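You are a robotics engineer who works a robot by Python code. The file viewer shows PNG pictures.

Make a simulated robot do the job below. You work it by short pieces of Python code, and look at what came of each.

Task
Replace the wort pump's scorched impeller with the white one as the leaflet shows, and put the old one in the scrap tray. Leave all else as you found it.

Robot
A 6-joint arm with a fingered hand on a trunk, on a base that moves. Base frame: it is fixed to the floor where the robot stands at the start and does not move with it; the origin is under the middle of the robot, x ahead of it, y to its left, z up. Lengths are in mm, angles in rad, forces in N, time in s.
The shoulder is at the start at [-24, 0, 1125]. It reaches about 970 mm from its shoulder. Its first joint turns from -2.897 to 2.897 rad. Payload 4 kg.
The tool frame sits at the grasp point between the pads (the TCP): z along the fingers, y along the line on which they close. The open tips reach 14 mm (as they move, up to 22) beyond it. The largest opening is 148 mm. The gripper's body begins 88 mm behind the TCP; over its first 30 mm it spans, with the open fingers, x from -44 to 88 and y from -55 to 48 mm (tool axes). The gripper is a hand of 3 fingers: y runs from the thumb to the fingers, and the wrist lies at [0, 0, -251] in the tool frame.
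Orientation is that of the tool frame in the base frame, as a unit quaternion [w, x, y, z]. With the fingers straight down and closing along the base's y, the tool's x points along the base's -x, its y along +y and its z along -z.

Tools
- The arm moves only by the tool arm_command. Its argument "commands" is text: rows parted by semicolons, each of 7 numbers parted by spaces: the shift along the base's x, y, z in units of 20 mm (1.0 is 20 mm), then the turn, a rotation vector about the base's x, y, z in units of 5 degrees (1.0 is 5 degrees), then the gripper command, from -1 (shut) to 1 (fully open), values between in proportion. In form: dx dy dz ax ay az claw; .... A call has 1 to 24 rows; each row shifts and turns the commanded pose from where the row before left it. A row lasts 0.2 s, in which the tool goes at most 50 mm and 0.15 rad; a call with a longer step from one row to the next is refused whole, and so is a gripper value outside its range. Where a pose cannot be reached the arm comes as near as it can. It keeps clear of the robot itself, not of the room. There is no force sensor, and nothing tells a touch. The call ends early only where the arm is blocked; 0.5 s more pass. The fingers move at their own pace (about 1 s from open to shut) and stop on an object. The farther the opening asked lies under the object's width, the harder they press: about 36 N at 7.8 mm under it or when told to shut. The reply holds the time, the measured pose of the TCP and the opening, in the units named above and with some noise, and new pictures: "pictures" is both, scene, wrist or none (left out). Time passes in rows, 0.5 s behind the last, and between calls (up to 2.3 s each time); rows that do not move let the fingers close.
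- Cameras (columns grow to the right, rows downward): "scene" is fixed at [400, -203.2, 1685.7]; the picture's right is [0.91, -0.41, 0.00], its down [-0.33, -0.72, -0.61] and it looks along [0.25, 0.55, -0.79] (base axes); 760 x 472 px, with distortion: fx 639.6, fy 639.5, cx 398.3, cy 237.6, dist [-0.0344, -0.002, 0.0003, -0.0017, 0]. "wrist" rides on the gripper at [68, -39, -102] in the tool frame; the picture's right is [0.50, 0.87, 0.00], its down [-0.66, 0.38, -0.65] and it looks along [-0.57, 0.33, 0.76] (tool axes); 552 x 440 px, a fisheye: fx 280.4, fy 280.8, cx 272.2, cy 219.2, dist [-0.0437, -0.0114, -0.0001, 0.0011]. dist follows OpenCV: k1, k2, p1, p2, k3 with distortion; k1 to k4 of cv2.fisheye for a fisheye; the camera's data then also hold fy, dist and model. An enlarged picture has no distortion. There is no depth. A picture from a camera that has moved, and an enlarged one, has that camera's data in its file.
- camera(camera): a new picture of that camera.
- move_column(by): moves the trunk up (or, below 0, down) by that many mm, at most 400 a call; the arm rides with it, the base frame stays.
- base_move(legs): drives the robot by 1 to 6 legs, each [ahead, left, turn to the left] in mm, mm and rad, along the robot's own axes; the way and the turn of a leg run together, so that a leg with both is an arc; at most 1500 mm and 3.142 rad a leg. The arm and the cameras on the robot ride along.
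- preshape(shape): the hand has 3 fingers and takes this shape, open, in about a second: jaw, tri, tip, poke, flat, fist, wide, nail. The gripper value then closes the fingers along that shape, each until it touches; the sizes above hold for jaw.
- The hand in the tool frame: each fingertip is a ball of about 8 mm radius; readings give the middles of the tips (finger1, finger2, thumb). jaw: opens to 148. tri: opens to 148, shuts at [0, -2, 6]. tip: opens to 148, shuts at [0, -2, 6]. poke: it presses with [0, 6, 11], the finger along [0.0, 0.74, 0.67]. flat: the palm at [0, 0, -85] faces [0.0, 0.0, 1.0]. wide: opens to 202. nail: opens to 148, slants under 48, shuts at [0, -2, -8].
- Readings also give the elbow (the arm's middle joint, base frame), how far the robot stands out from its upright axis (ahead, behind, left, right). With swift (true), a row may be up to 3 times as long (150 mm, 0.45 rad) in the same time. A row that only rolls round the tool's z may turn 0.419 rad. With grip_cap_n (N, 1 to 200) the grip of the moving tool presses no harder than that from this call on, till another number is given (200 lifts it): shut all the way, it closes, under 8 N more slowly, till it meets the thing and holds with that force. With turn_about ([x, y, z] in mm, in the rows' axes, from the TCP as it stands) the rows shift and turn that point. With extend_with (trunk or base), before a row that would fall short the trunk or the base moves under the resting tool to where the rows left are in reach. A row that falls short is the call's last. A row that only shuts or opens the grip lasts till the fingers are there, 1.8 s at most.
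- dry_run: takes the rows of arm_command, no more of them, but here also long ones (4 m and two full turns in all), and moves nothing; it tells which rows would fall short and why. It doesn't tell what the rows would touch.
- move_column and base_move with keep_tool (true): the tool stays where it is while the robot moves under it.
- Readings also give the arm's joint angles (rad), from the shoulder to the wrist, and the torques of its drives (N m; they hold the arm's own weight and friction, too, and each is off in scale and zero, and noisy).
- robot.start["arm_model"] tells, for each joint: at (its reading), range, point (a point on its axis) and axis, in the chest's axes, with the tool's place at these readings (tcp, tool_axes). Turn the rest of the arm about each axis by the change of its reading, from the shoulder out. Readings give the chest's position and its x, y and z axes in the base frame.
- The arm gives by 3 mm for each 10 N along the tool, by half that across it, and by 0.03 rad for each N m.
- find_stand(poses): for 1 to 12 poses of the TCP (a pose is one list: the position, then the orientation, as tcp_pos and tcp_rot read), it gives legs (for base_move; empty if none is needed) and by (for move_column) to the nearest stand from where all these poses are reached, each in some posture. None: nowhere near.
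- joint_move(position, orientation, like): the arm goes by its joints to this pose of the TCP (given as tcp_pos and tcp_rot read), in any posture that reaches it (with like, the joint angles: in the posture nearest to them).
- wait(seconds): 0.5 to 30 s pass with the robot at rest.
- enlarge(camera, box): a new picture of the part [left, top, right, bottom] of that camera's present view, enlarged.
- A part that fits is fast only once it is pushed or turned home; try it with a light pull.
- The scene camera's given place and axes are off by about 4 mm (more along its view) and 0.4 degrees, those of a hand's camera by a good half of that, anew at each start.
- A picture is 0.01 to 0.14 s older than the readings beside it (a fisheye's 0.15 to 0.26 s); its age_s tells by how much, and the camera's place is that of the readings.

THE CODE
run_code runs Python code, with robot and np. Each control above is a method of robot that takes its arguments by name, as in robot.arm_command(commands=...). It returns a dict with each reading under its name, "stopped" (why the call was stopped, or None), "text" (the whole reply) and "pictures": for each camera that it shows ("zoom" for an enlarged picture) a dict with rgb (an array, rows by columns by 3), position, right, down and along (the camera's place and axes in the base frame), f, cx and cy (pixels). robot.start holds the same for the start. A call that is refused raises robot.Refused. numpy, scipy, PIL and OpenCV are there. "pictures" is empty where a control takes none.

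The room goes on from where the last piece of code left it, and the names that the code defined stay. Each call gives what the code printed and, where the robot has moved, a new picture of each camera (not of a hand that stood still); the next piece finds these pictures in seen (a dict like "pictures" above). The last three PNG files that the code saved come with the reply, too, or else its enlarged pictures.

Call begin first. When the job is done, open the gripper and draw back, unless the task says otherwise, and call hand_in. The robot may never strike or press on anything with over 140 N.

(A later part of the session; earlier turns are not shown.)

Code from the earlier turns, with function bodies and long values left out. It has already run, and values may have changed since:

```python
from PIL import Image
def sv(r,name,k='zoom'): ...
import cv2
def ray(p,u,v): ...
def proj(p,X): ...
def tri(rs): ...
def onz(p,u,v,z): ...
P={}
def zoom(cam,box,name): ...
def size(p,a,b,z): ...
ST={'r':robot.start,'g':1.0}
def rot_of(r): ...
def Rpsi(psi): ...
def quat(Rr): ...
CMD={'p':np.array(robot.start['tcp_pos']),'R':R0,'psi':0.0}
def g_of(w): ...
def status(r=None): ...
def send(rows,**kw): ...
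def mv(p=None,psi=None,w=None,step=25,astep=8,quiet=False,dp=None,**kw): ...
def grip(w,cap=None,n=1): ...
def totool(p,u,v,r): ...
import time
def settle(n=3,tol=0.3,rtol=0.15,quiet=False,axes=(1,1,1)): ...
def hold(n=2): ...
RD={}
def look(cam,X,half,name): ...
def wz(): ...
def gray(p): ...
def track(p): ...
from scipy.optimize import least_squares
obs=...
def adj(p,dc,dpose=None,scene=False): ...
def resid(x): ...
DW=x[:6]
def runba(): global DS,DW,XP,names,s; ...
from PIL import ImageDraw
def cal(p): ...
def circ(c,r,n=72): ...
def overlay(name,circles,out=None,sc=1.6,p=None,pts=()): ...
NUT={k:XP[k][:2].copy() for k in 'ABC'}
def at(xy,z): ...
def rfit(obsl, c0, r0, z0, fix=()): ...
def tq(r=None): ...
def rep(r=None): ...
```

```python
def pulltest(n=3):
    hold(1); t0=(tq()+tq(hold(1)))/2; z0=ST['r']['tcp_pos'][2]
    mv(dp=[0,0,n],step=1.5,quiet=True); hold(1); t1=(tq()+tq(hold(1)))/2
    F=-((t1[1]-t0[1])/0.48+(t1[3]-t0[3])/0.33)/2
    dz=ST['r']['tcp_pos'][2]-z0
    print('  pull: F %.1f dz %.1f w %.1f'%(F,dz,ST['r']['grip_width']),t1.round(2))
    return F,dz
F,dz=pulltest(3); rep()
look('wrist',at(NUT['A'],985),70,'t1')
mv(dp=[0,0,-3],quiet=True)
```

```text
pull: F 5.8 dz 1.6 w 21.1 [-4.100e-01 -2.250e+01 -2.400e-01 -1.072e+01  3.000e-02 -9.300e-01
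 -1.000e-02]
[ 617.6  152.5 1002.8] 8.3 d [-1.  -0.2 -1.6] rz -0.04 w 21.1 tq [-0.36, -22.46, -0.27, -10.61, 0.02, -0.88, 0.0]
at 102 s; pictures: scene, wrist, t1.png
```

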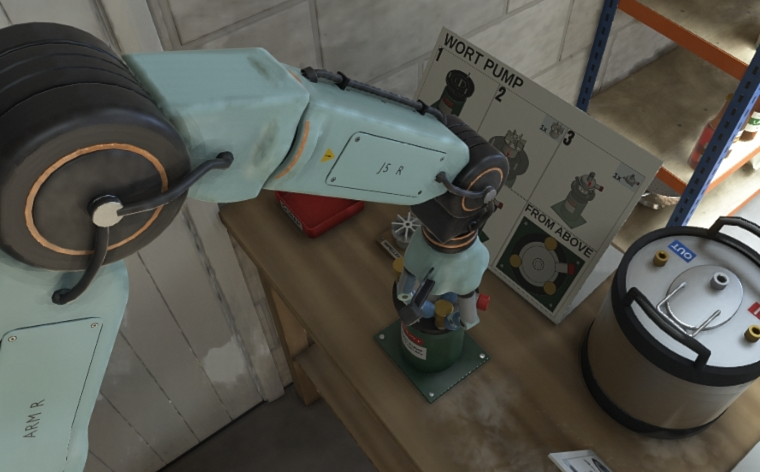

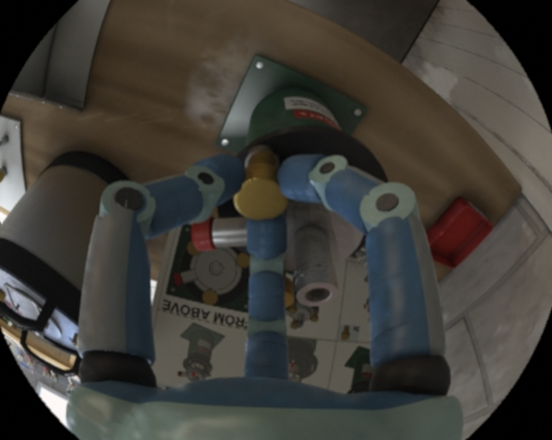

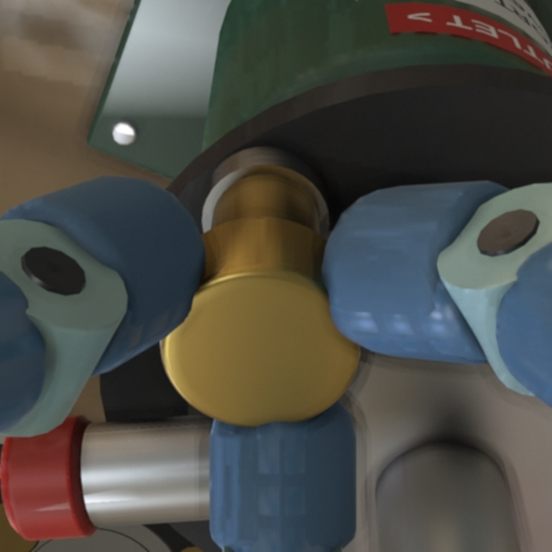

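```python
def g(w,cap=None,n=1):
    ST['g']=g_of(w); kw={}
    if cap: kw['grip_cap_n']=cap
    return send([[0,0,0,0,0,0,ST['g']]]*n,**kw)
def stroke(psi0,sgn=1,amp=24,cap=20,verbose=True,wo=32):
    g(wo); hold(1)
    mv(psi=psi0-sgn*amp,astep=12,quiet=True); hold(1)
    g(0,cap=cap); hold(2)
    w0=ST['r']['grip_width']
    mv(psi=psi0+sgn*amp,astep=8,quiet=True)
    if verbose: rep()
hold(1); look('scene',at(NUT['A'],990),40,'n0')
for i in range(4):
    stroke(-16.7)
hold(1); look('scene',at(NUT['A'],990),40,'n1')
pulltest(3); look('wrist',at(NUT['A'],985),70,'t1'); mv(dp=[0,0,-3],quiet=True)
```

```text
[617.6 152.5 999.8] 7.3 d [-2.5 -0.4 -0.4] rz -0.19 w 22.1 tq [0.09, -18.11, -0.16, -8.62, -0.44, -1.34, -0.01]
[617.6 152.5 999.8] 7.3 d [-2.5  0.3  0.4] rz -0.08 w 21.4 tq [0.45, -19.61, -0.24, -8.47, -0.19, -1.13, -0.08]
[617.6 152.5 999.8] 7.3 d [-2.5 -0.2  0.4] rz 0.04 w 22.8 tq [-1.91, -17.63, 0.04, -8.17, 0.37, -1.24, 0.01]
[617.6 152.5 999.8] 7.3 d [-3.3 -1.1  0.2] rz -0.08 w 21.8 tq [-0.06, -20.25, 0.01, -10.16, 0.02, -1.15, 0.04]
  pull: F 4.9 dz 0.4 w 21.4 [ -0.72 -23.16   0.36 -11.69   0.27  -1.36  -0.  ]
at 131 s; pictures: scene, wrist, n0.png, n1.png, t1.png
```

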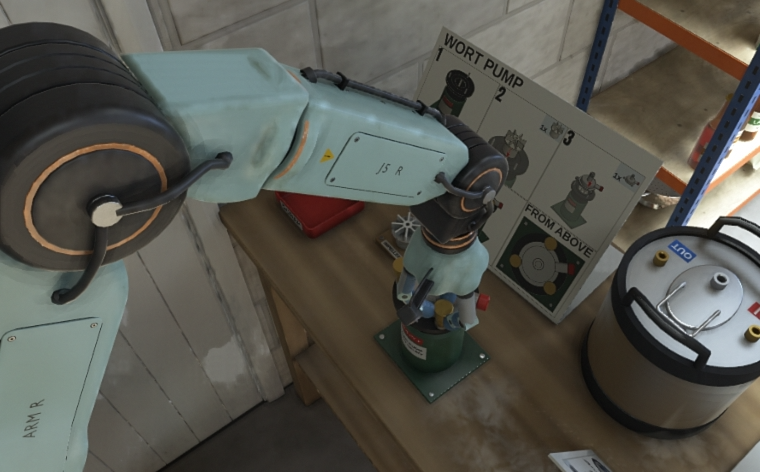

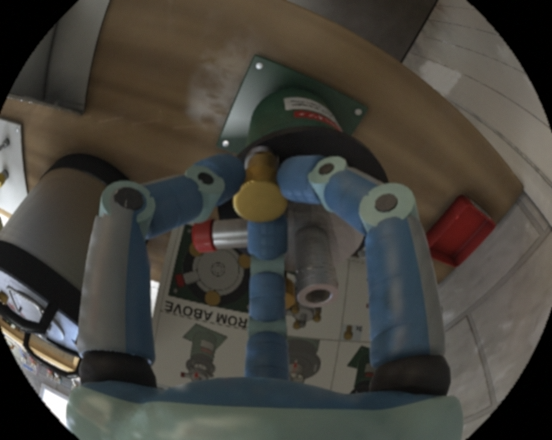

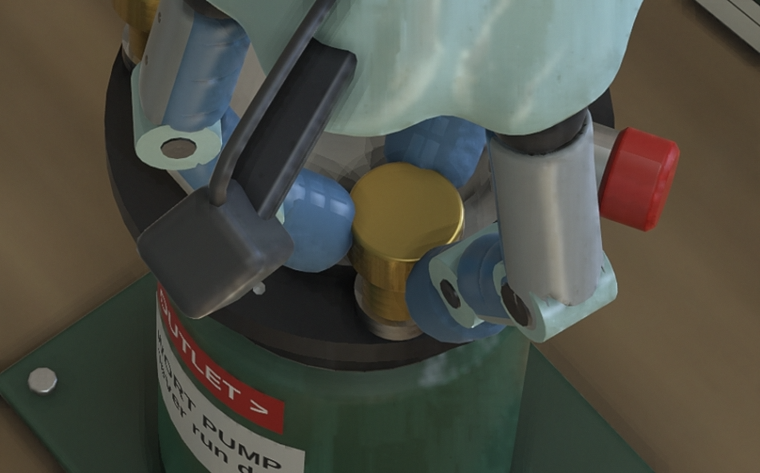

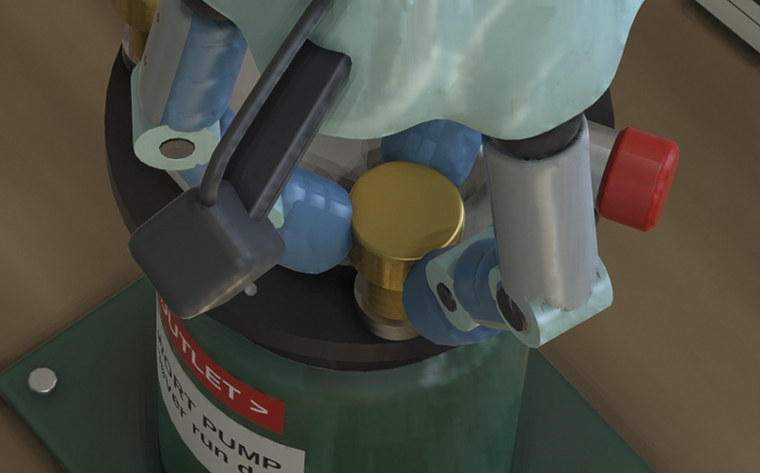

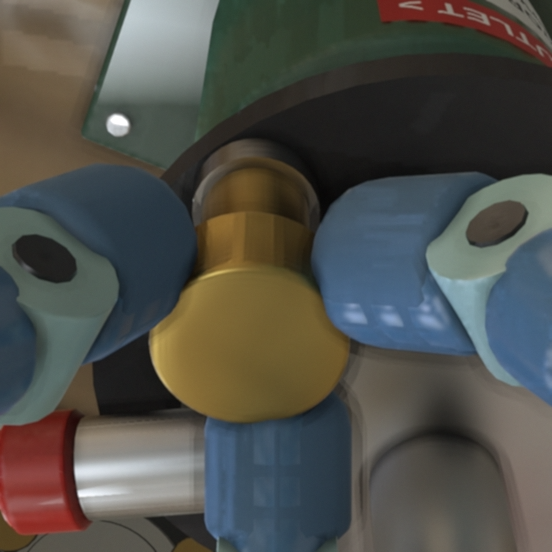

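```python
TC=np.array([68.,-39,-102]); 
# camera axes in tool frame: average from pictures and readings
As=[];ps=[]
for n in ['v1','v2','v3','v4','v5','v6']:
    p=P[n]; r=RD[n]; Rm=rot_of(r)
    As.append(Rm.inv().as_matrix()@np.stack([p['right'],p['down'],p['along']],1)); ps.append(Rm.inv().apply(p['position']-np.array(r['tcp_pos'])))
print(np.round(ps,1)); print(np.mean(As,0).round(4), np.std(As,0).max())
TA=np.stack([[0.5,0.866,0],[-0.6548,0.378,-0.6544],[-0.5668,0.3272,0.7561]],1); U,_,Vt=np.linalg.svd(TA); TA=U@Vt
def toolcam(p):
    q=dict(p); q['position']=TC; q['right'],q['down'],q['along']=TA.T; return adj(q,DW)
def cmdcam(p,pos=None,Rm=None):
    pos=CMD['p'] if pos is None else pos; Rm=CMD['R'] if Rm is None else Rm
    q=toolcam(p); q['position']=pos+Rm.apply(q['position'])
    for k in ['right','down','along']: q[k]=Rm.apply(q[k])
    return q
q=toolcam(P['t1'])
for z in [-3,-2,-1,0,1]:
    a=onz(q,150,343,z); b=onz(q,350,348,z); print(z,onz(q,250,345,z).round(2),np.linalg.norm(a-b).round(2))
g(32); hold(2); rep(); look('wrist',at(NUT['A'],985),70,'t2')
overlay('t2',[([0,0,-1],12),([0,0,13],12),([0,0,33.5],7.5)],p=toolcam(P['t2']))
```

```text
[[  67.2  -37.4 -101.7]
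 [  70.3  -39.  -101.2]
 [  66.3  -40.7 -101. ]
 [  68.9  -42.1 -101.7]
 [  70.9  -38.3 -101.9]
 [  67.   -38.3 -103.3]]
[[ 0.4996 -0.6553 -0.5665]
 [ 0.8662  0.378   0.3268]
 [ 0.     -0.654   0.7565]] 0.0017893369168512504
-3 [ 0.29 -2.54 -3.  ] 24.32
-2 [-0.39 -2.2  -2.  ] 24.57
-1 [-1.08 -1.87 -1.  ] 24.82
0 [-1.76 -1.53  0.  ] 25.06
1 [-2.44 -1.19  1.  ] 25.31
[617.6 152.5 999.8] 7.3 d [-0.9  1.2  1. ] rz -0.19 w 30.9 tq [-0.52, -17.5, 0.19, -5.8, -0.04, 0.07, 0.01]
at 134 s; pictures: scene, wrist, t2.png, t2_o.png
```

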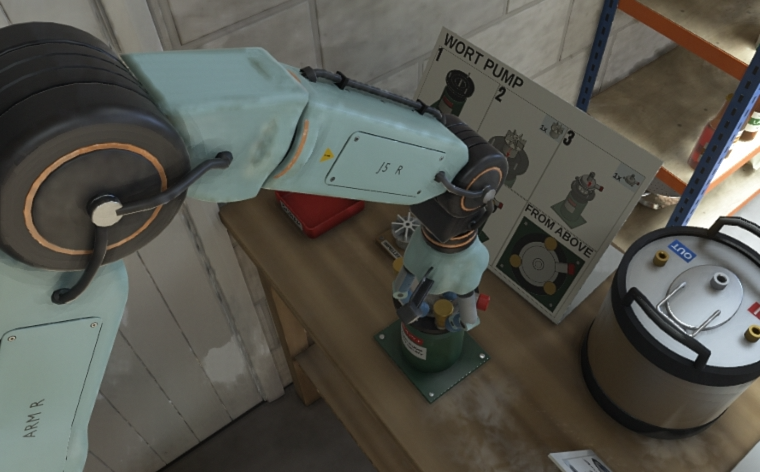

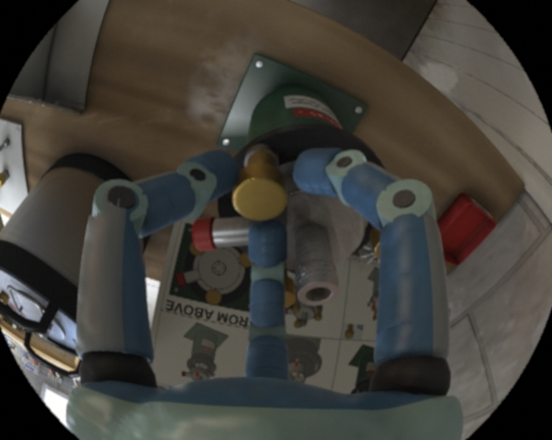

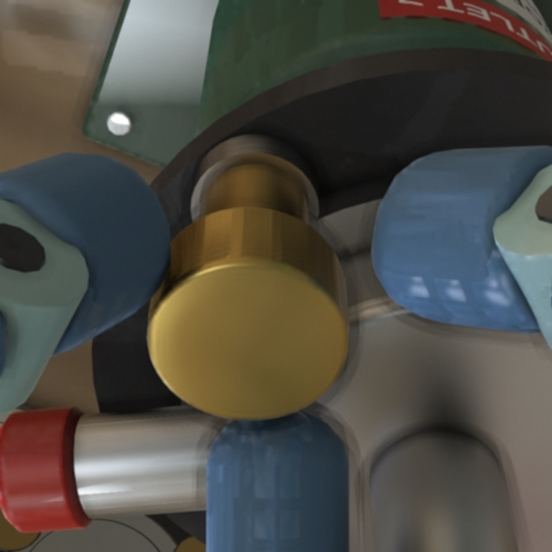

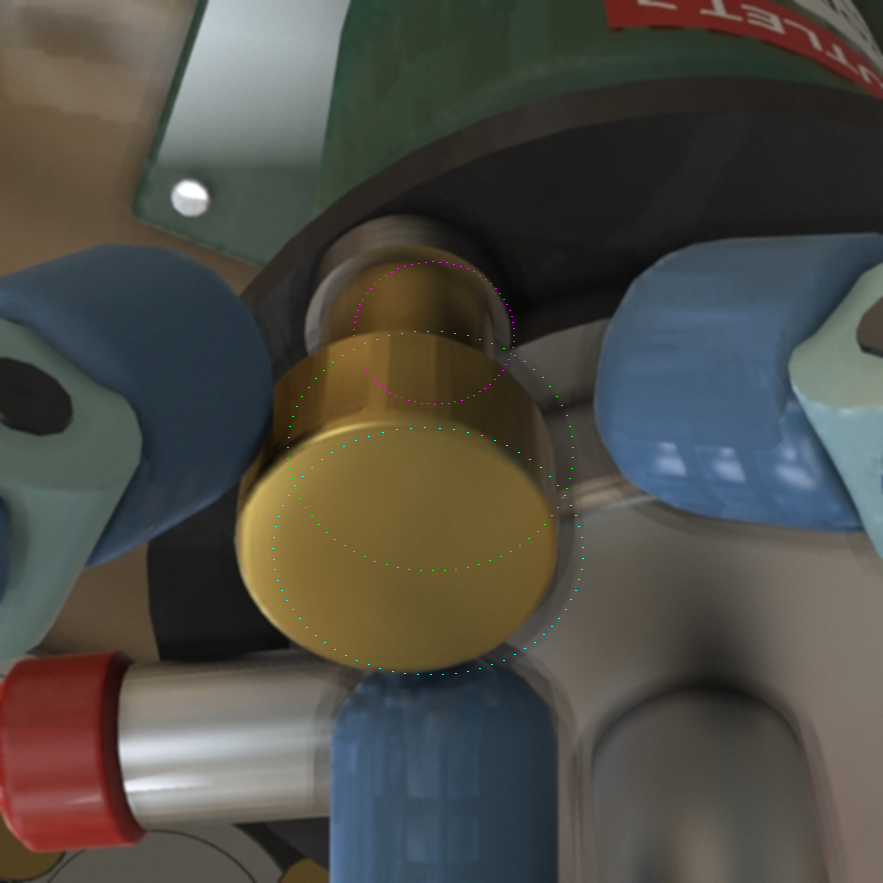

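```python
TURN={'A':25+4*48,'B':0,'C':0}
def pull(n=3):
    t0=(tq(hold(1))+tq(hold(1)))/2; z0=ST['r']['tcp_pos'][2]
    mv(dp=[0,0,n],step=1.5,quiet=True); hold(1); t1=(tq()+tq(hold(1)))/2
    F=-((t1[1]-t0[1])/0.48+(t1[3]-t0[3])/0.33)/2
    return F,ST['r']['tcp_pos'][2]-z0,t1
def unscrew(k,psi0,n,z0=999.8,off=(0,0),pitch=1.3,test=True):
    for i in range(n):
        g(32); 
        mv(at(NUT[k]+np.array(off),z0+pitch*TURN[k]/360),quiet=True)
        stroke(psi0,verbose=False); TURN[k]+=48
        d=(np.array(ST['r']['tcp_pos'])-CMD['p']).round(1); t=tq()
        if test:
            F,dz,t1=pull(3)
            print(k,TURN[k],'d',d,'t',t[[1,3,4,5,6]],'| F %.1f dz %.1f w %.1f'%(F,dz,ST['r']['grip_width']),t1[[1,3]].round(1))
            if F<2.5:
                F,dz,t1=pull(3); print('   again F %.1f dz %.1f'%(F,dz),t1[[1,3]].round(1))
                if F<2.5 and t1[1]>-21: return True
            mv(at(NUT[k]+np.array(off),z0+pitch*TURN[k]/360),quiet=True)
        else: print(k,TURN[k],'d',d,'t',t[[1,3,4,5,6]])
    return False
free=unscrew('A',-16.7,8,off=(0.3,-0.6)); print(free)
hold(1); look('scene',at(NUT['A'],990),40,'n2'); look('wrist',at(NUT['A'],985),70,'t1')
```

```text
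A 265 d [-0.1  0.6 -0.3] t [-19.26  -8.33  -0.26  -0.73  -0.04] | F 5.2 dz 0.4 w 22.6 [-20.8  -9.9]
A 313 d [-1.9  1.2  0.2] t [-18.58  -9.37  -0.41  -1.39  -0.02] | F 5.1 dz 0.4 w 20.4 [-22.  -10.9]
A 361 d [-2.4 -0.   0.4] t [-19.89  -9.62  -0.3   -1.73   0.04] | F 4.3 dz 0.5 w 20.9 [-22.3 -10.7]
A 409 d [-1.   1.3 -0.5] t [-18.85  -8.79   0.12  -0.9    0.03] | F 4.3 dz 0.4 w 22.8 [-21.6  -9.6]
A 457 d [-1.5  0.9  0.1] t [-1.721e+01 -8.400e+00 -1.500e-01 -1.040e+00 -1.000e-02] | F 5.6 dz 0.4 w 23.0 [-21.   -9.5]
A 505 d [-1.5  0.7 -0.6] t [-18.29  -8.13  -0.04  -1.08  -0.04] | F 6.0 dz 0.5 w 24.0 [-21.   -9.6]
A 553 d [-1.2 -0.3 -1. ] t [-1.783e+01 -7.770e+00 -1.800e-01 -1.030e+00 -1.000e-02] | F 7.0 dz 0.4 w 23.7 [-21.4 -10.6]
A 601 d [-2.  -1.   0.7] t [-19.03  -9.31   0.14  -1.1    0.04] | F 4.1 dz 0.4 w 23.7 [-21.4  -9.9]
False
at 210 s; pictures: scene, wrist, n2.png, t1.png
```

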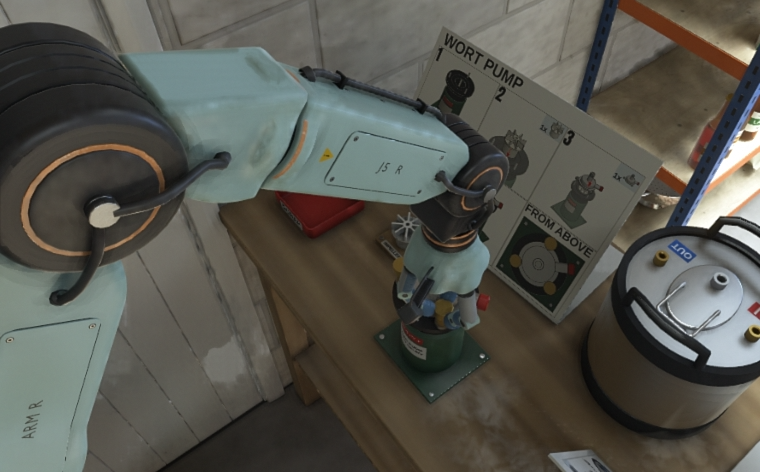

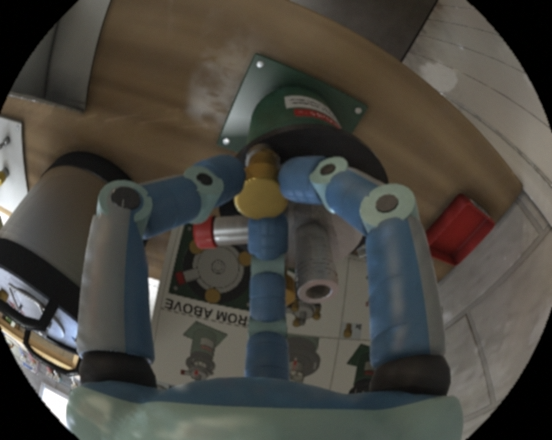

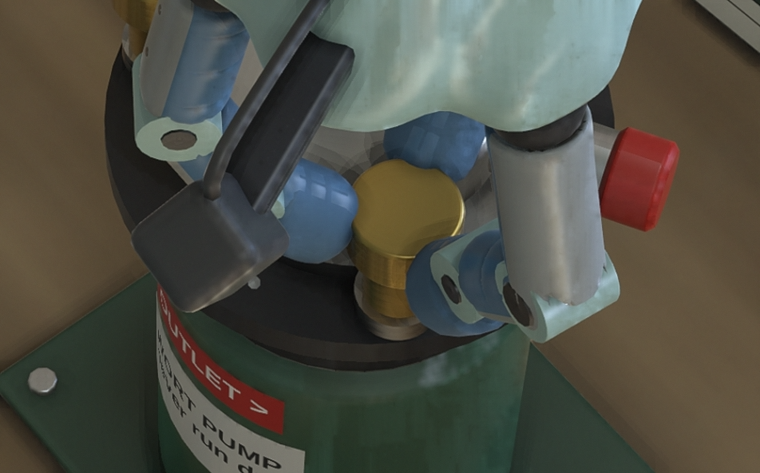

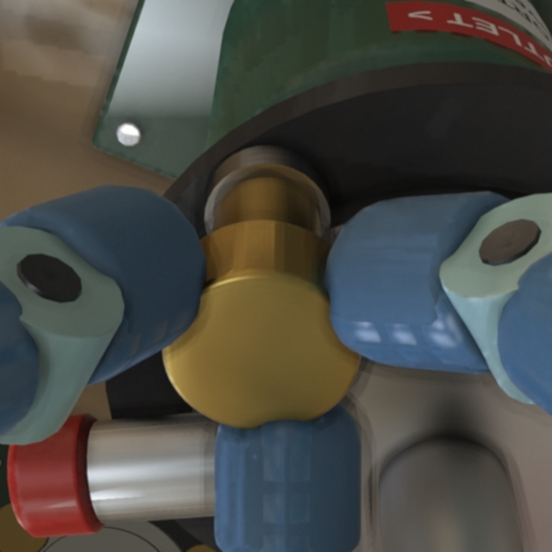

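```python
ims=[Image.fromarray(P[n]['rgb']).crop((335,150,485,350)).resize((450,600),Image.LANCZOS) for n in ['n0','n1','n2']]
o=Image.new('RGB',(1350,600))
for i,im in enumerate(ims): o.paste(im,(450*i,0))
d=ImageDraw.Draw(o)
for y in range(0,600,30): 
    for x in range(0,1350,10): d.point((x,y),fill='cyan')
o.save('cmp.png')
q=cal(P['n0']); print(proj(q,[at(NUT['A'],990),at(NUT['A'],991)]))
```

```text
[[403.1523611  231.89388329]
 [403.38169496 229.48252219]]
at 210 s; pictures: cmp.png
```

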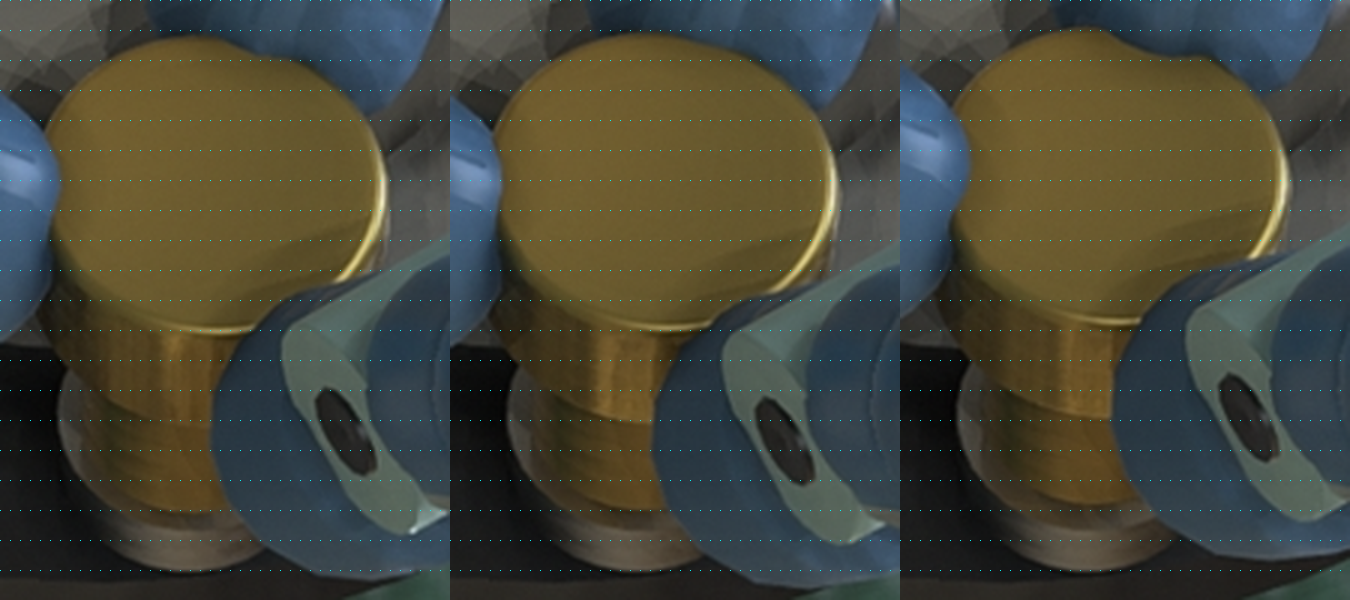

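```python
np.set_printoptions(suppress=True,linewidth=160)
t=time.time()
free=unscrew('A',-16.7,12,off=(-0.5,-0.4),pitch=0.9); print(free,time.time()-t)
hold(1); look('scene',at(NUT['A'],990),40,'n3'); look('wrist',at(NUT['A'],985),70,'t1')
```

```text
A 649 d [-2.9 -0.5  0.1] t [-19.48 -10.16   0.24  -1.98  -0.02] | F 5.1 dz 0.6 w 23.5 [-22.3 -11.2]
A 697 d [-2.7 -1.5 -0.5] t [-17.45  -8.78   0.44  -1.36   0.  ] | F 6.5 dz 0.4 w 21.6 [-21.2 -10.9]
A 745 d [-0.8 -0.3 -1. ] t [-19.29  -9.7   -0.24  -1.51  -0.06] | F 5.0 dz 1.3 w 22.8 [-22.3 -11.2]
A 793 d [-1.3  0.5  0. ] t [-16.83  -7.77   0.65  -0.72  -0.07] | F 7.2 dz 0.5 w 21.1 [-21.4 -10. ]
A 841 d [-2.5  0.1  1.8] t [-19.17  -8.86   0.43  -1.43  -0.04] | F 4.9 dz 0.3 w 22.1 [-21.2 -10.5]
A 889 d [-2.3  0.3 -0. ] t [-18.99  -9.08   0.1   -1.06   0.  ] | F 5.5 dz 0.3 w 22.2 [-21.3 -10.9]
A 937 d [-1.8 -0.3 -0.1] t [-17.47  -8.55   0.79  -0.83   0.  ] | F 8.6 dz 0.7 w 19.1 [-22.7 -10.2]
A 985 d [-1.5 -0.4  0.2] t [-19.91  -8.07   0.32  -0.7   -0.01] | F 7.2 dz 0.4 w 22.0 [-22.8 -11. ]
A 1033 d [-1.1 -0.1  0.9] t [-19.58  -7.73   0.24  -0.74   0.04] | F 6.2 dz -0.7 w 23.3 [-22.2 -10.4]
A 1081 d [-1.8 -1.9 -2. ] t [-17.77  -9.13   0.44  -1.44   0.06] | F 6.6 dz 0.4 w 22.9 [-21.5 -10.9]
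A 1129 d [-1.5 -0.2  0.5] t [-19.5   -8.2    0.89  -0.86   0.06] | F 5.5 dz 0.3 w 18.7 [-21.2 -10. ]
A 1177 d [-1.8  0.6 -0.6] t [-17.24  -8.57   0.05  -1.05  -0.05] | F 5.6 dz 0.4 w 23.0 [-21.1 -10. ]
False 112.06425547599792
at 322 s; pictures: scene, wrist, n3.png, t1.png
```

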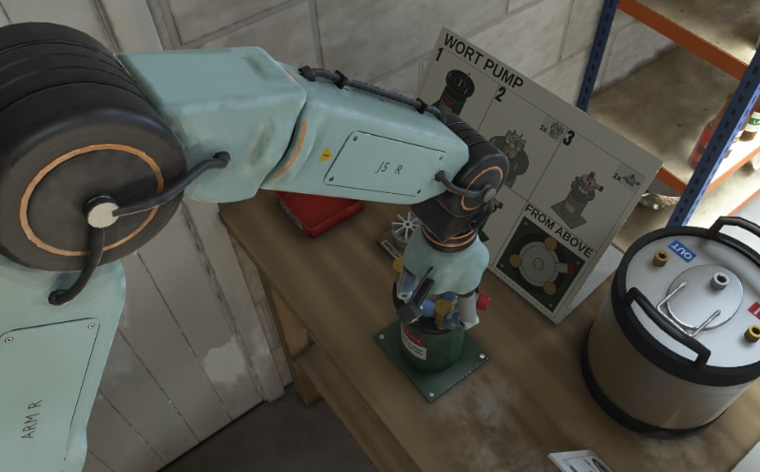

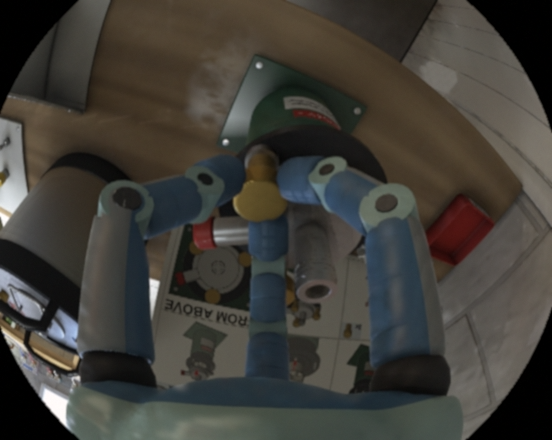

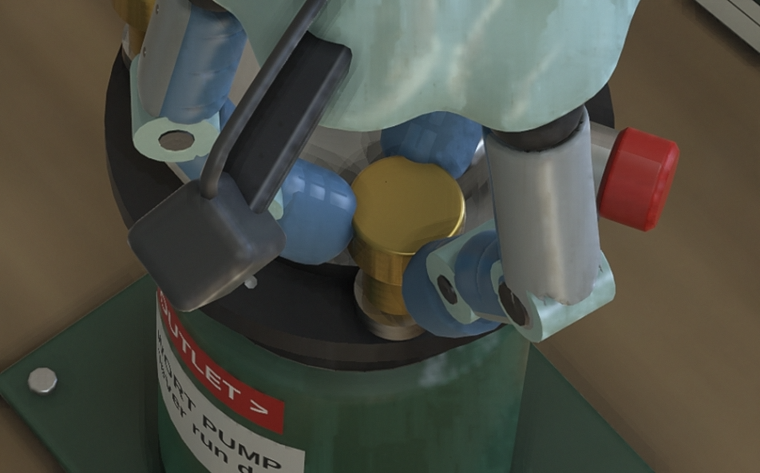

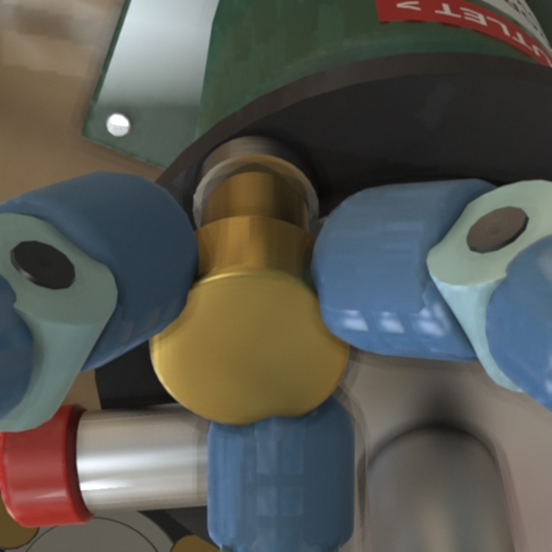

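```python
E=np.array([-1.0,-2.0,0])
def tcp_for(xy,z,psi,e=None):
    e=E if e is None else e
    return at(xy,z)-Rpsi(psi).apply(e)
def stroke2(xy,z,psi0,sgn=1,amp=24,cap=20,wo=33,dz=0):
    g(wo); 
    mv(tcp_for(xy,z,psi0-sgn*amp),psi=psi0-sgn*amp,astep=12,quiet=True); hold(1)
    g(0,cap=cap); hold(1); ta=tq()
    mv(tcp_for(xy,z+dz,psi0+sgn*amp),psi=psi0+sgn*amp,astep=8,quiet=True)
    return ta
def unscrew(k,psi0,n,z0=999.8,off=(0,0),pitch=0.8,every=1):
    for i in range(n):
        z=z0+pitch*TURN[k]/360
        ta=stroke2(NUT[k]+np.array(off),z,psi0); TURN[k]+=48
        d=(np.array(ST['r']['tcp_pos'])-CMD['p']).round(1); t=tq()
        if every and (i+1)%every==0:
            p0=CMD['p'].copy()
            F,dz,t1=pull(4)
            print(k,TURN[k],'d',d,'ta',ta[[4,5]],'t',t[[1,3,4,5,6]],'| F %.1f dz %.1f w %.1f'%(F,dz,ST['r']['grip_width']),t1[[1,3]].round(1))
            if t1[1]>T2FREE[k]-2.0 or dz>2.8: return True
            mv(p0,quiet=True)
        else: print(k,TURN[k],'d',d,'ta',ta[[4,5]],'t',t[[1,3,4,5,6]])
    return False
T2FREE={'A':-18.0}
free=unscrew('A',-16.7,8); print(free)
hold(1); look('scene',at(NUT['A'],990),40,'n4'); look('wrist',at(NUT['A'],985),70,'t1')
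```

```text
A 1225 d [-2.   0.5  0.2] ta [-0.11 -0.07] t [-18.62  -8.74   0.29  -1.56  -0.03] | F 8.8 dz -0.3 w 22.2 [-22.8 -11.3]
A 1273 d [-2.9 -0.5 -0.4] ta [-0.5  -0.08] t [-18.04  -8.6   -0.16  -1.23   0.08] | F 9.0 dz -0.5 w 23.1 [-22.8 -11.5]
A 1321 d [-2.1  0.1 -1.3] ta [-0.37  0.26] t [-17.53  -7.56  -0.35  -0.7   -0.11] | F 7.0 dz 0.7 w 23.5 [-22.   -9.5]
A 1369 d [-1.6 -1.3 -1.6] ta [-0.32  0.35] t [-19.68  -9.74   0.15  -1.26   0.01] | F 5.6 dz 0.6 w 22.4 [-23.  -11.1]
A 1417 d [-1.3 -0.6 -0.9] ta [-0.3   0.04] t [-18.05  -7.6    0.29  -0.17   0.01] | F 0.8 dz 4.7 w 21.8 [-17.8  -7.3]
True
at 364 s; pictures: scene, wrist, n4.png, t1.png
```

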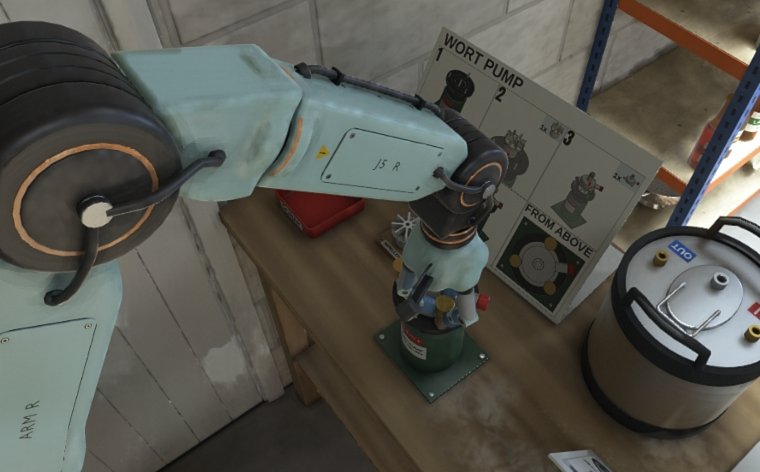

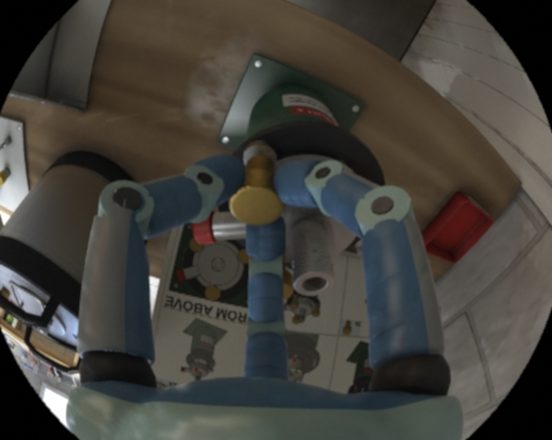

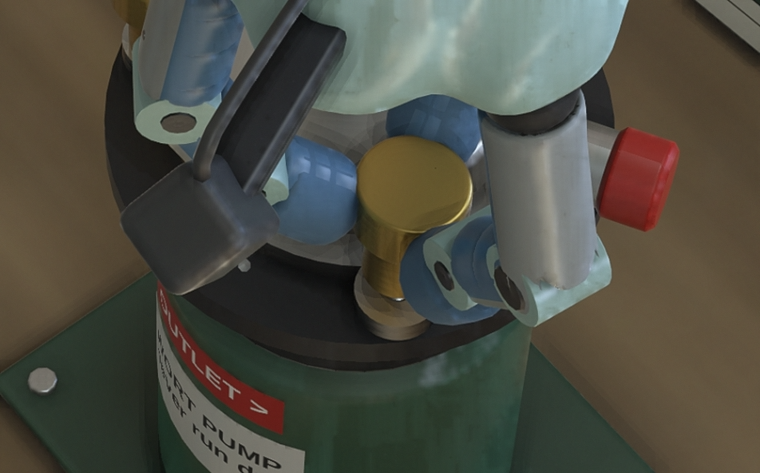

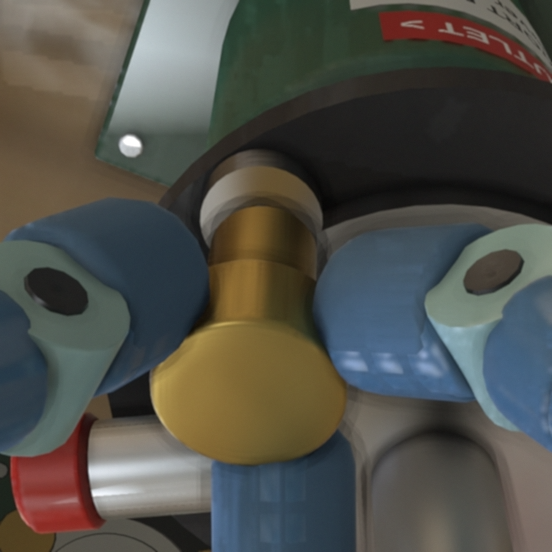

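```python
rep()
for i in range(5):
    mv(dp=[0,0,4],step=2,quiet=True); rep()
hold(1); look('scene',at(NUT['A'],990),40,'n5'); look('wrist',at(NUT['A'],1000),70,'t1'); print(ST['r']['fingertips'])
```

```text
[ 616.4  154.4 1006.8] 7.3 d [-1.1 -1.2 -0.3] rz -0.08 w 21.8 tq [-1.36, -17.94, 0.29, -7.03, 0.3, -0.36, 0.0]
[ 616.4  154.4 1010.8] 7.3 d [-1.8  0.1 -0.2] rz -0.08 w 21.6 tq [-0.07, -18.25, 0.08, -6.65, 0.01, 0.03, -0.01]
[ 616.4  154.4 1014.8] 7.3 d [-1.5 -0.8 -1.7] rz -0.08 w 21.7 tq [-0.57, -17.57, 0.14, -6.75, -0.04, 0.1, 0.0]
[ 616.4  154.4 1018.8] 7.3 d [-1.4 -0.6  0.1] rz -0.08 w 21.5 tq [-0.1, -17.15, 0.23, -6.75, -0.01, 0.12, 0.0]
[ 616.4  154.4 1022.8] 7.3 d [-1.3  0.3  0.1] rz -0.08 w 21.9 tq [-0.5, -17.09, 0.22, -6.55, -0.04, 0.12, -0.07]
[ 616.4  154.4 1026.8] 7.3 d [-1.8 -1.  -0.4] rz -0.08 w 21.9 tq [0.01, -17.26, 0.09, -6.34, -0.1, 0.16, -0.04]
[[11.2, 7.0, 5.0], [-16.5, 9.0, 5.3], [0.6, -20.2, 4.4]]
at 369 s; pictures: scene, wrist, n5.png, t1.png
```

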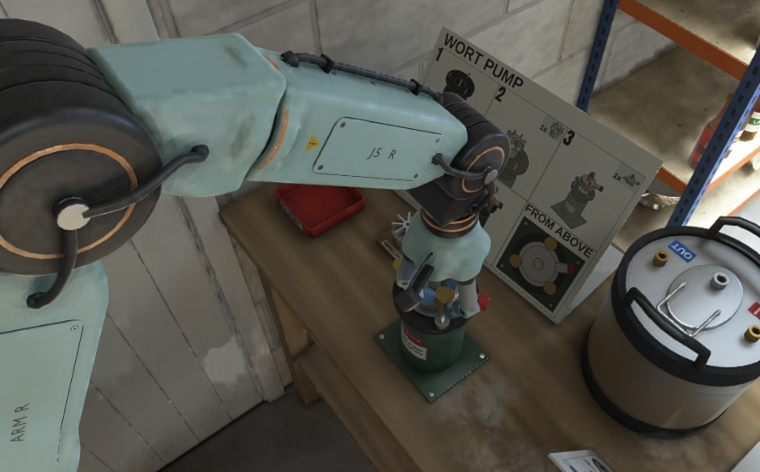

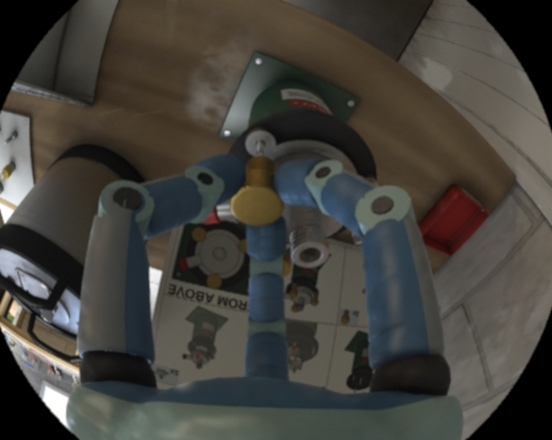

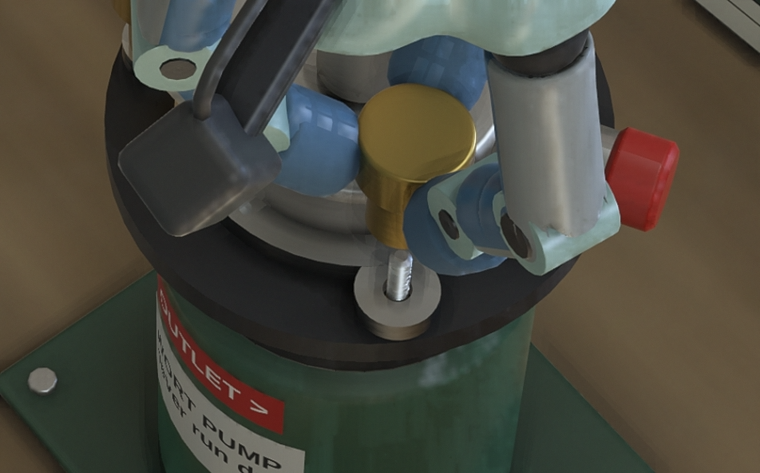

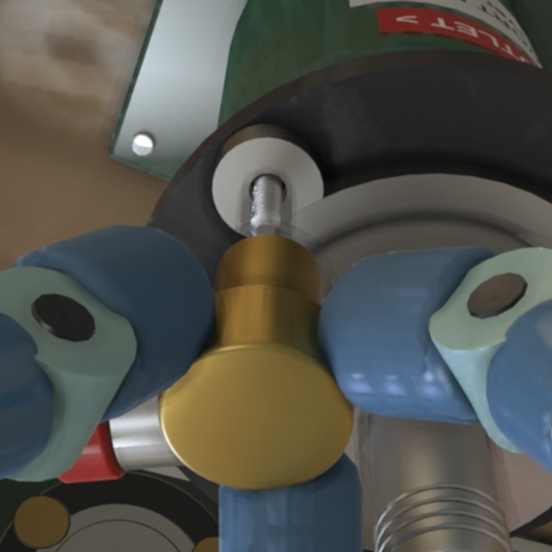

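```python
mv(dp=[0,0,50],step=12); hold(1)
look('scene',at(NUT['A'],985),40,'st0')
look('wrist',CMD['p']-[0,0,15],60,'t1')
q=cal(robot.start['pictures']['scene'])
xs=np.arange(380,1000,1.0); ys=np.arange(700,-200,-1.0)
XX,YY=np.meshgrid(xs,ys); uv=proj(q,np.stack([XX.ravel(),YY.ravel(),np.full(XX.size,800.)],1)).reshape(*XX.shape,2).astype(np.float32)
m=cv2.remap(q['rgb'],uv[...,0],uv[...,1],cv2.INTER_LINEAR); im=Image.fromarray(np.clip(m*1.5,0,255).astype(np.uint8)); d=ImageDraw.Draw(im)
for x in range(400,1000,100): d.line([x-380,0,x-380,900],fill='cyan'); d.text((x-378,2),str(x))
for y in range(-100,700,100): d.line([0,700-y,620,700-y],fill='cyan'); d.text((2,702-y),str(y))
im.save('map.png')
```

```text
t 370.7 pos [615.3, 153.1, 1077.3] dpos [-1.1 -1.3  0.5] psi 7.3 drot [ 0.34  0.14 -0.08] w 21.8 stop None
at 371 s; pictures: scene, wrist, st0.png, t1.png, map.png
```

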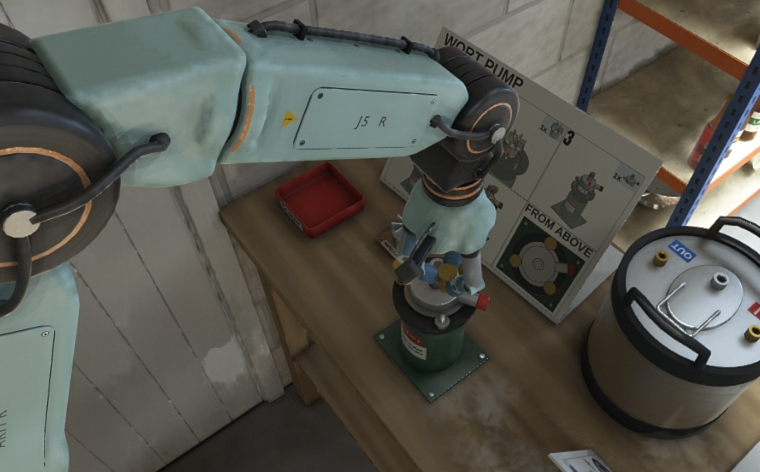

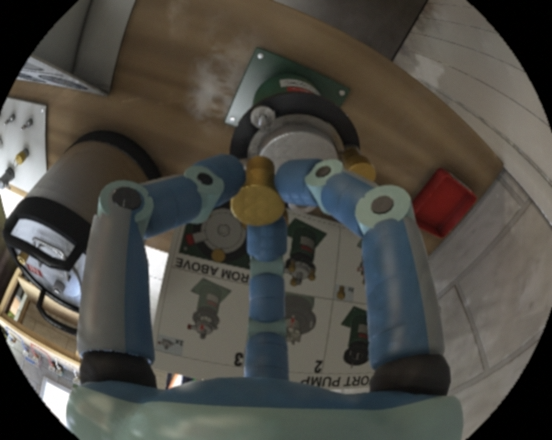

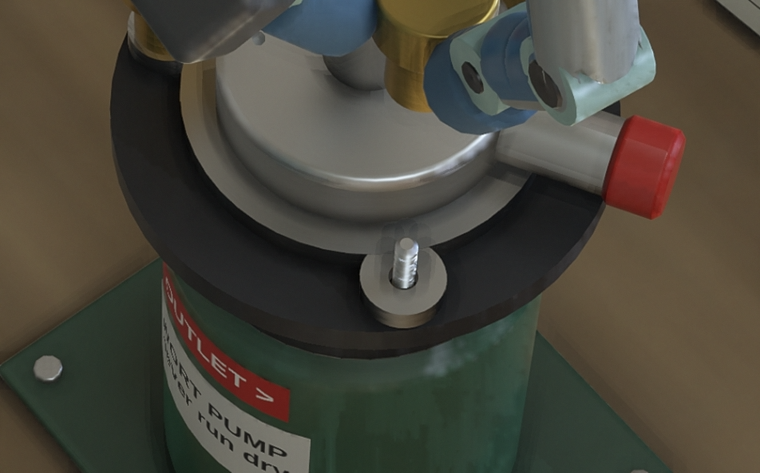

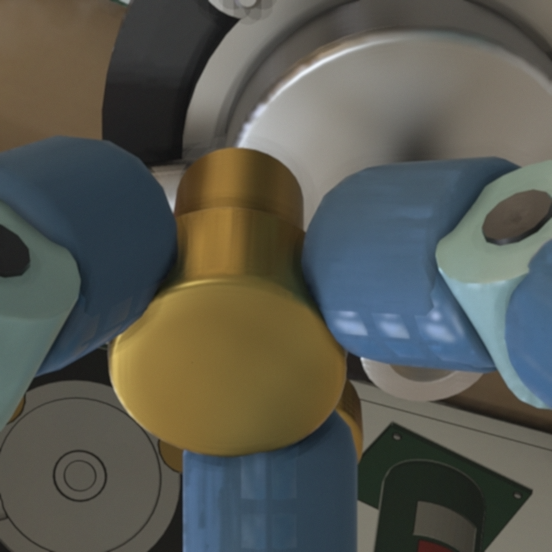

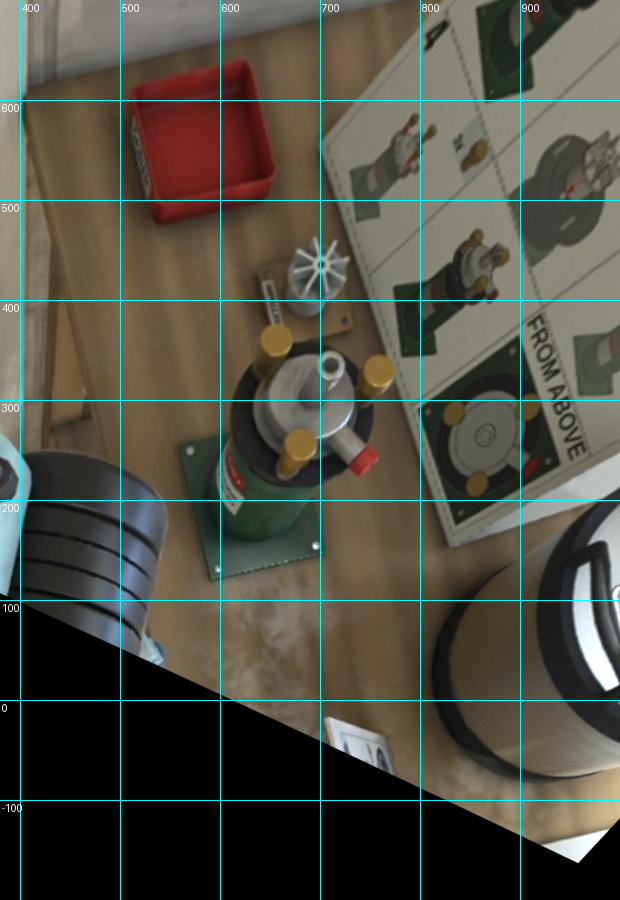

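```python
from scipy import ndimage as ndi
def brass(rgb):
    a=cv2.GaussianBlur(rgb,(0,0),0.8).astype(float); r,g_,b=a[...,0],a[...,1],a[...,2]
    return ((r-b)/(r+b+8)>0.36)&(r>35)&(g_>0.5*r)
def blue(rgb):
    a=cv2.GaussianBlur(rgb,(0,0),0.8).astype(float); r,g_,b=a[...,0],a[...,1],a[...,2]
    return (b>r*1.18+3)|((g_>r*1.08+3))
def circ3(c,ax,r,n=48):
    ax=ax/np.linalg.norm(ax); u=np.cross(ax,[1,0,0]); u/=np.linalg.norm(u); v=np.cross(ax,u)
    t=np.linspace(0,2*np.pi,n,endpoint=False); return c+r*(np.outer(np.cos(t),u)+np.outer(np.sin(t),v))
ND=dict(rh=12.4,hh=14.0,rs=7.5,L=34.5)
def nutpolys(q,top,ax,D=None):
    D=D or ND; ax=np.array(ax,float)/np.linalg.norm(ax)
    h=np.vstack([circ3(top,ax,D['rh']-0.7),circ3(top+ax*0.7,ax,D['rh']),circ3(top+ax*D['hh'],ax,D['rh'])])
    s=np.vstack([circ3(top+ax*D['hh'],ax,D['rs']),circ3(top+ax*D['L'],ax,D['rs'])])
    return [cv2.convexHull(proj(q,x).astype(np.float32))[:,0].astype(float) for x in (h,s)]
def sdpoly(poly,pts):
    a=poly; b=np.roll(poly,-1,0); e=b-a; n=np.stack([e[:,1],-e[:,0]],1); n/=np.linalg.norm(n,axis=1)[:,None]+1e-12
    c=poly.mean(0); n*=np.sign(((a-c)*n).sum(1))[:,None]
    return ((pts[:,None]-a[None])*n[None]).sum(2).max(1)
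def edgepts(rgb,seed,maskf=brass):
    m=ndi.binary_opening(maskf(rgb),iterations=2); lab,_=ndi.label(m); m=ndi.binary_fill_holes(lab==lab[int(seed[1]),int(seed[0])])
    c=max(cv2.findContours(m.astype(np.uint8),cv2.RETR_EXTERNAL,cv2.CHAIN_APPROX_NONE)[0],key=len)[:,0]
    bl=ndi.binary_dilation(ndi.binary_opening(blue(rgb),iterations=2),iterations=6)
    H,W_=m.shape
    return np.array([p for p in c if not bl[p[1],p[0]] and 2<p[0]<W_-3 and 2<p[1]<H-3],float)[::2]
def drawfit(q,polys,pts,out,sc=1.5):
    im=Image.fromarray(q['rgb']); im=im.resize((int(im.width*sc),int(im.height*sc)),Image.BICUBIC); d=ImageDraw.Draw(im)
    for p in polys: d.line([tuple((a+.5)*sc-.5) for a in np.vstack([p,p[:1]])],fill='cyan')
    for a in pts: d.point(tuple((a+.5)*sc-.5),fill='red')
    im.save(out)
# dimensions from views of nuts on their studs
data=[]
for v,k in [('v2','A'),('v2','C'),('v3','B'),('v3','A'),('v4','B'),('v5','A'),('v5','C'),('v6','B'),('s2','A'),('s2','C'),('w1','A'),('w1','B')]:
    q=cal(P[v]); pts=edgepts(q['rgb'],obs[k][v]); data.append((q,k,pts))
def fr(x):
    D=dict(rh=x[0],hh=x[1],rs=x[2],L=x[3]); o=[]
    for i,(q,k,pts) in enumerate(data):
        pl=nutpolys(q,at(NUT[k],x[4]),[0,0,-1],D); pp=pts+x[5+2*i:7+2*i]
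        o.append(np.minimum(sdpoly(pl[0],pp),sdpoly(pl[1],pp))+0.5)
    return np.r_[np.concatenate(o),x[5:]/3]
s=least_squares(fr,np.r_[12.4,14,7.5,34.5,999.5,np.zeros(2*len(data))],loss='cauchy',f_scale=1.0,diff_step=None,x_scale=1.0,jac='3-point',max_nfev=30)
print(s.x.round(2))
q=toolcam(P['t1']); pts=edgepts(q['rgb'],(230,370)); drawfit(q,nutpolys(q,np.array([-1,-2,-3.]),[0,0,1]),pts,'f.png')
```

```text
[  11.73    4.18    6.92   34.6  1002.19  -20.63  385.56   -2.97    5.01    4.06    6.42    6.      4.82   -3.23   -0.42    5.48    5.13   -2.     -0.13
   -3.73    1.88    1.62   -5.82    1.8    -6.49    0.36    7.28    5.49   16.6 ]
at 371 s; pictures: f.png
```

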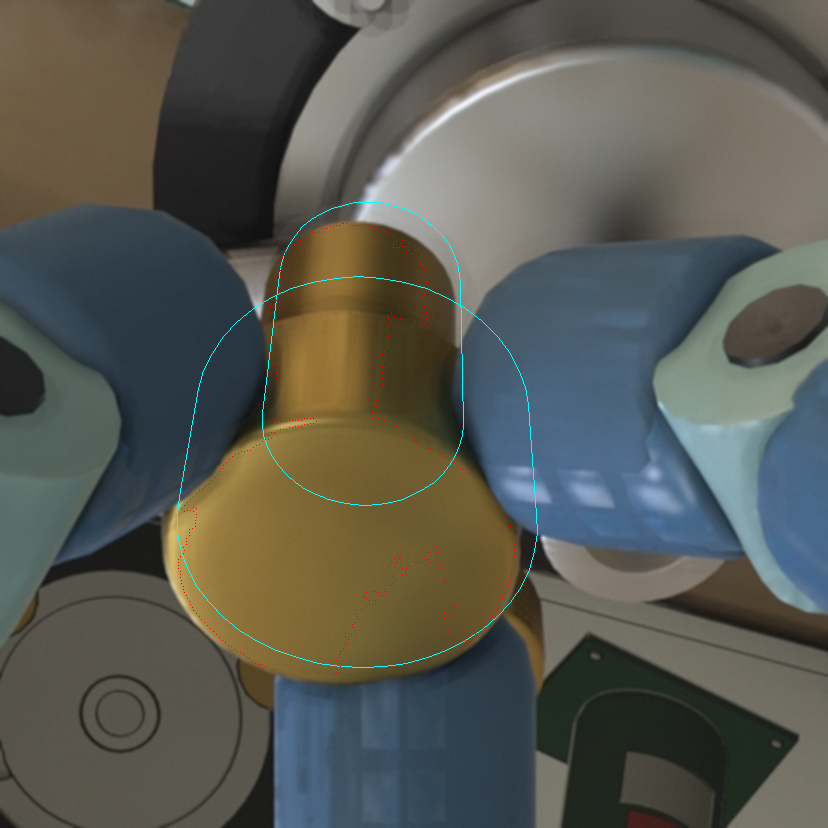

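```python
def cdist(q,c,ax,r,pts):
    poly=proj(q,circ3(np.array(c,float),np.array(ax,float),r,120)); return sdpoly(poly,np.array(pts,float))
def fitbody(q,items,x0,prior=None,show=None):
    # items: (offset along axis, radius, pts); x = top xyz, tilt x, tilt y
    def f(x):
        ax=np.array([x[3],x[4],1.]); ax/=np.linalg.norm(ax)
        o=[cdist(q,x[:3]+ax*h,ax,r,p) for h,r,p in items]
        if prior: o.append(prior(x,ax))
        return np.concatenate(o)
    s=least_squares(f,x0,x_scale=[1,1,1,.02,.02]); x=s.x; ax=np.array([x[3],x[4],1.]); ax/=np.linalg.norm(ax)
    sd=np.sqrt(np.diag(np.linalg.pinv(s.jac.T@s.jac)))*1.2
    print('top',x[:3].round(2),'tilt deg',np.degrees(x[3:]).round(2),'sd',sd[:3].round(2),np.degrees(sd[3:]).round(2),'res',s.fun.round(1))
    if show: drawfit(q,[proj(q,circ3(x[:3]+ax*h,ax,r)) for h,r,p in items],[np.array(a,float) for h,r,p in items for a in p],show)
    return x[:3],ax
q=toolcam(P['t2'])
def f(x):
    c=np.array([x[0],x[1],-0.2]); a=np.array([0,0,1.])
    return np.r_[cdist(q,c+a*.5,a,x[2],[(148,335),(349,340),(250,419),(248,260)]),cdist(q,c+a*x[3],a,x[2],[(250,208)]),cdist(q,c+a*x[5],a,x[4],[(255,163),(205,205),(307,212)])]
s=least_squares(f,[-1,-2,12.4,14,7.5,34.5]); print(s.x.round(2),s.fun.round(1))
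rh,hh,rs,L=s.x[2:]
top,ax=fitbody(toolcam(P['t1']),[(0.5,rh,[(110,358),(347,368),(232,455),(228,278)]),(hh,rh,[(235,208)]),(L,rs,[(238,149),(175,205),(303,210)])],[-1,-2,-3,0,0],show='f.png')
print(top+ax*L)
```

```text
[-1.39 -1.84 12.51 12.5   7.67 34.07] [ 0.9  0.2 -0.7 -0.6  0.   0.  -0.4  0.4]
top [-4.44 -1.34 -1.47] tilt deg [ 1.48 -0.55] sd [0.3  0.16 0.48] [0.31 0.25] res [ 0.4  0.3 -2.4 -2.3  2.  -1.2  3.9  3.9]
[-3.56158723 -1.66587779 32.58555936]
at 371 s; pictures: f.png
```

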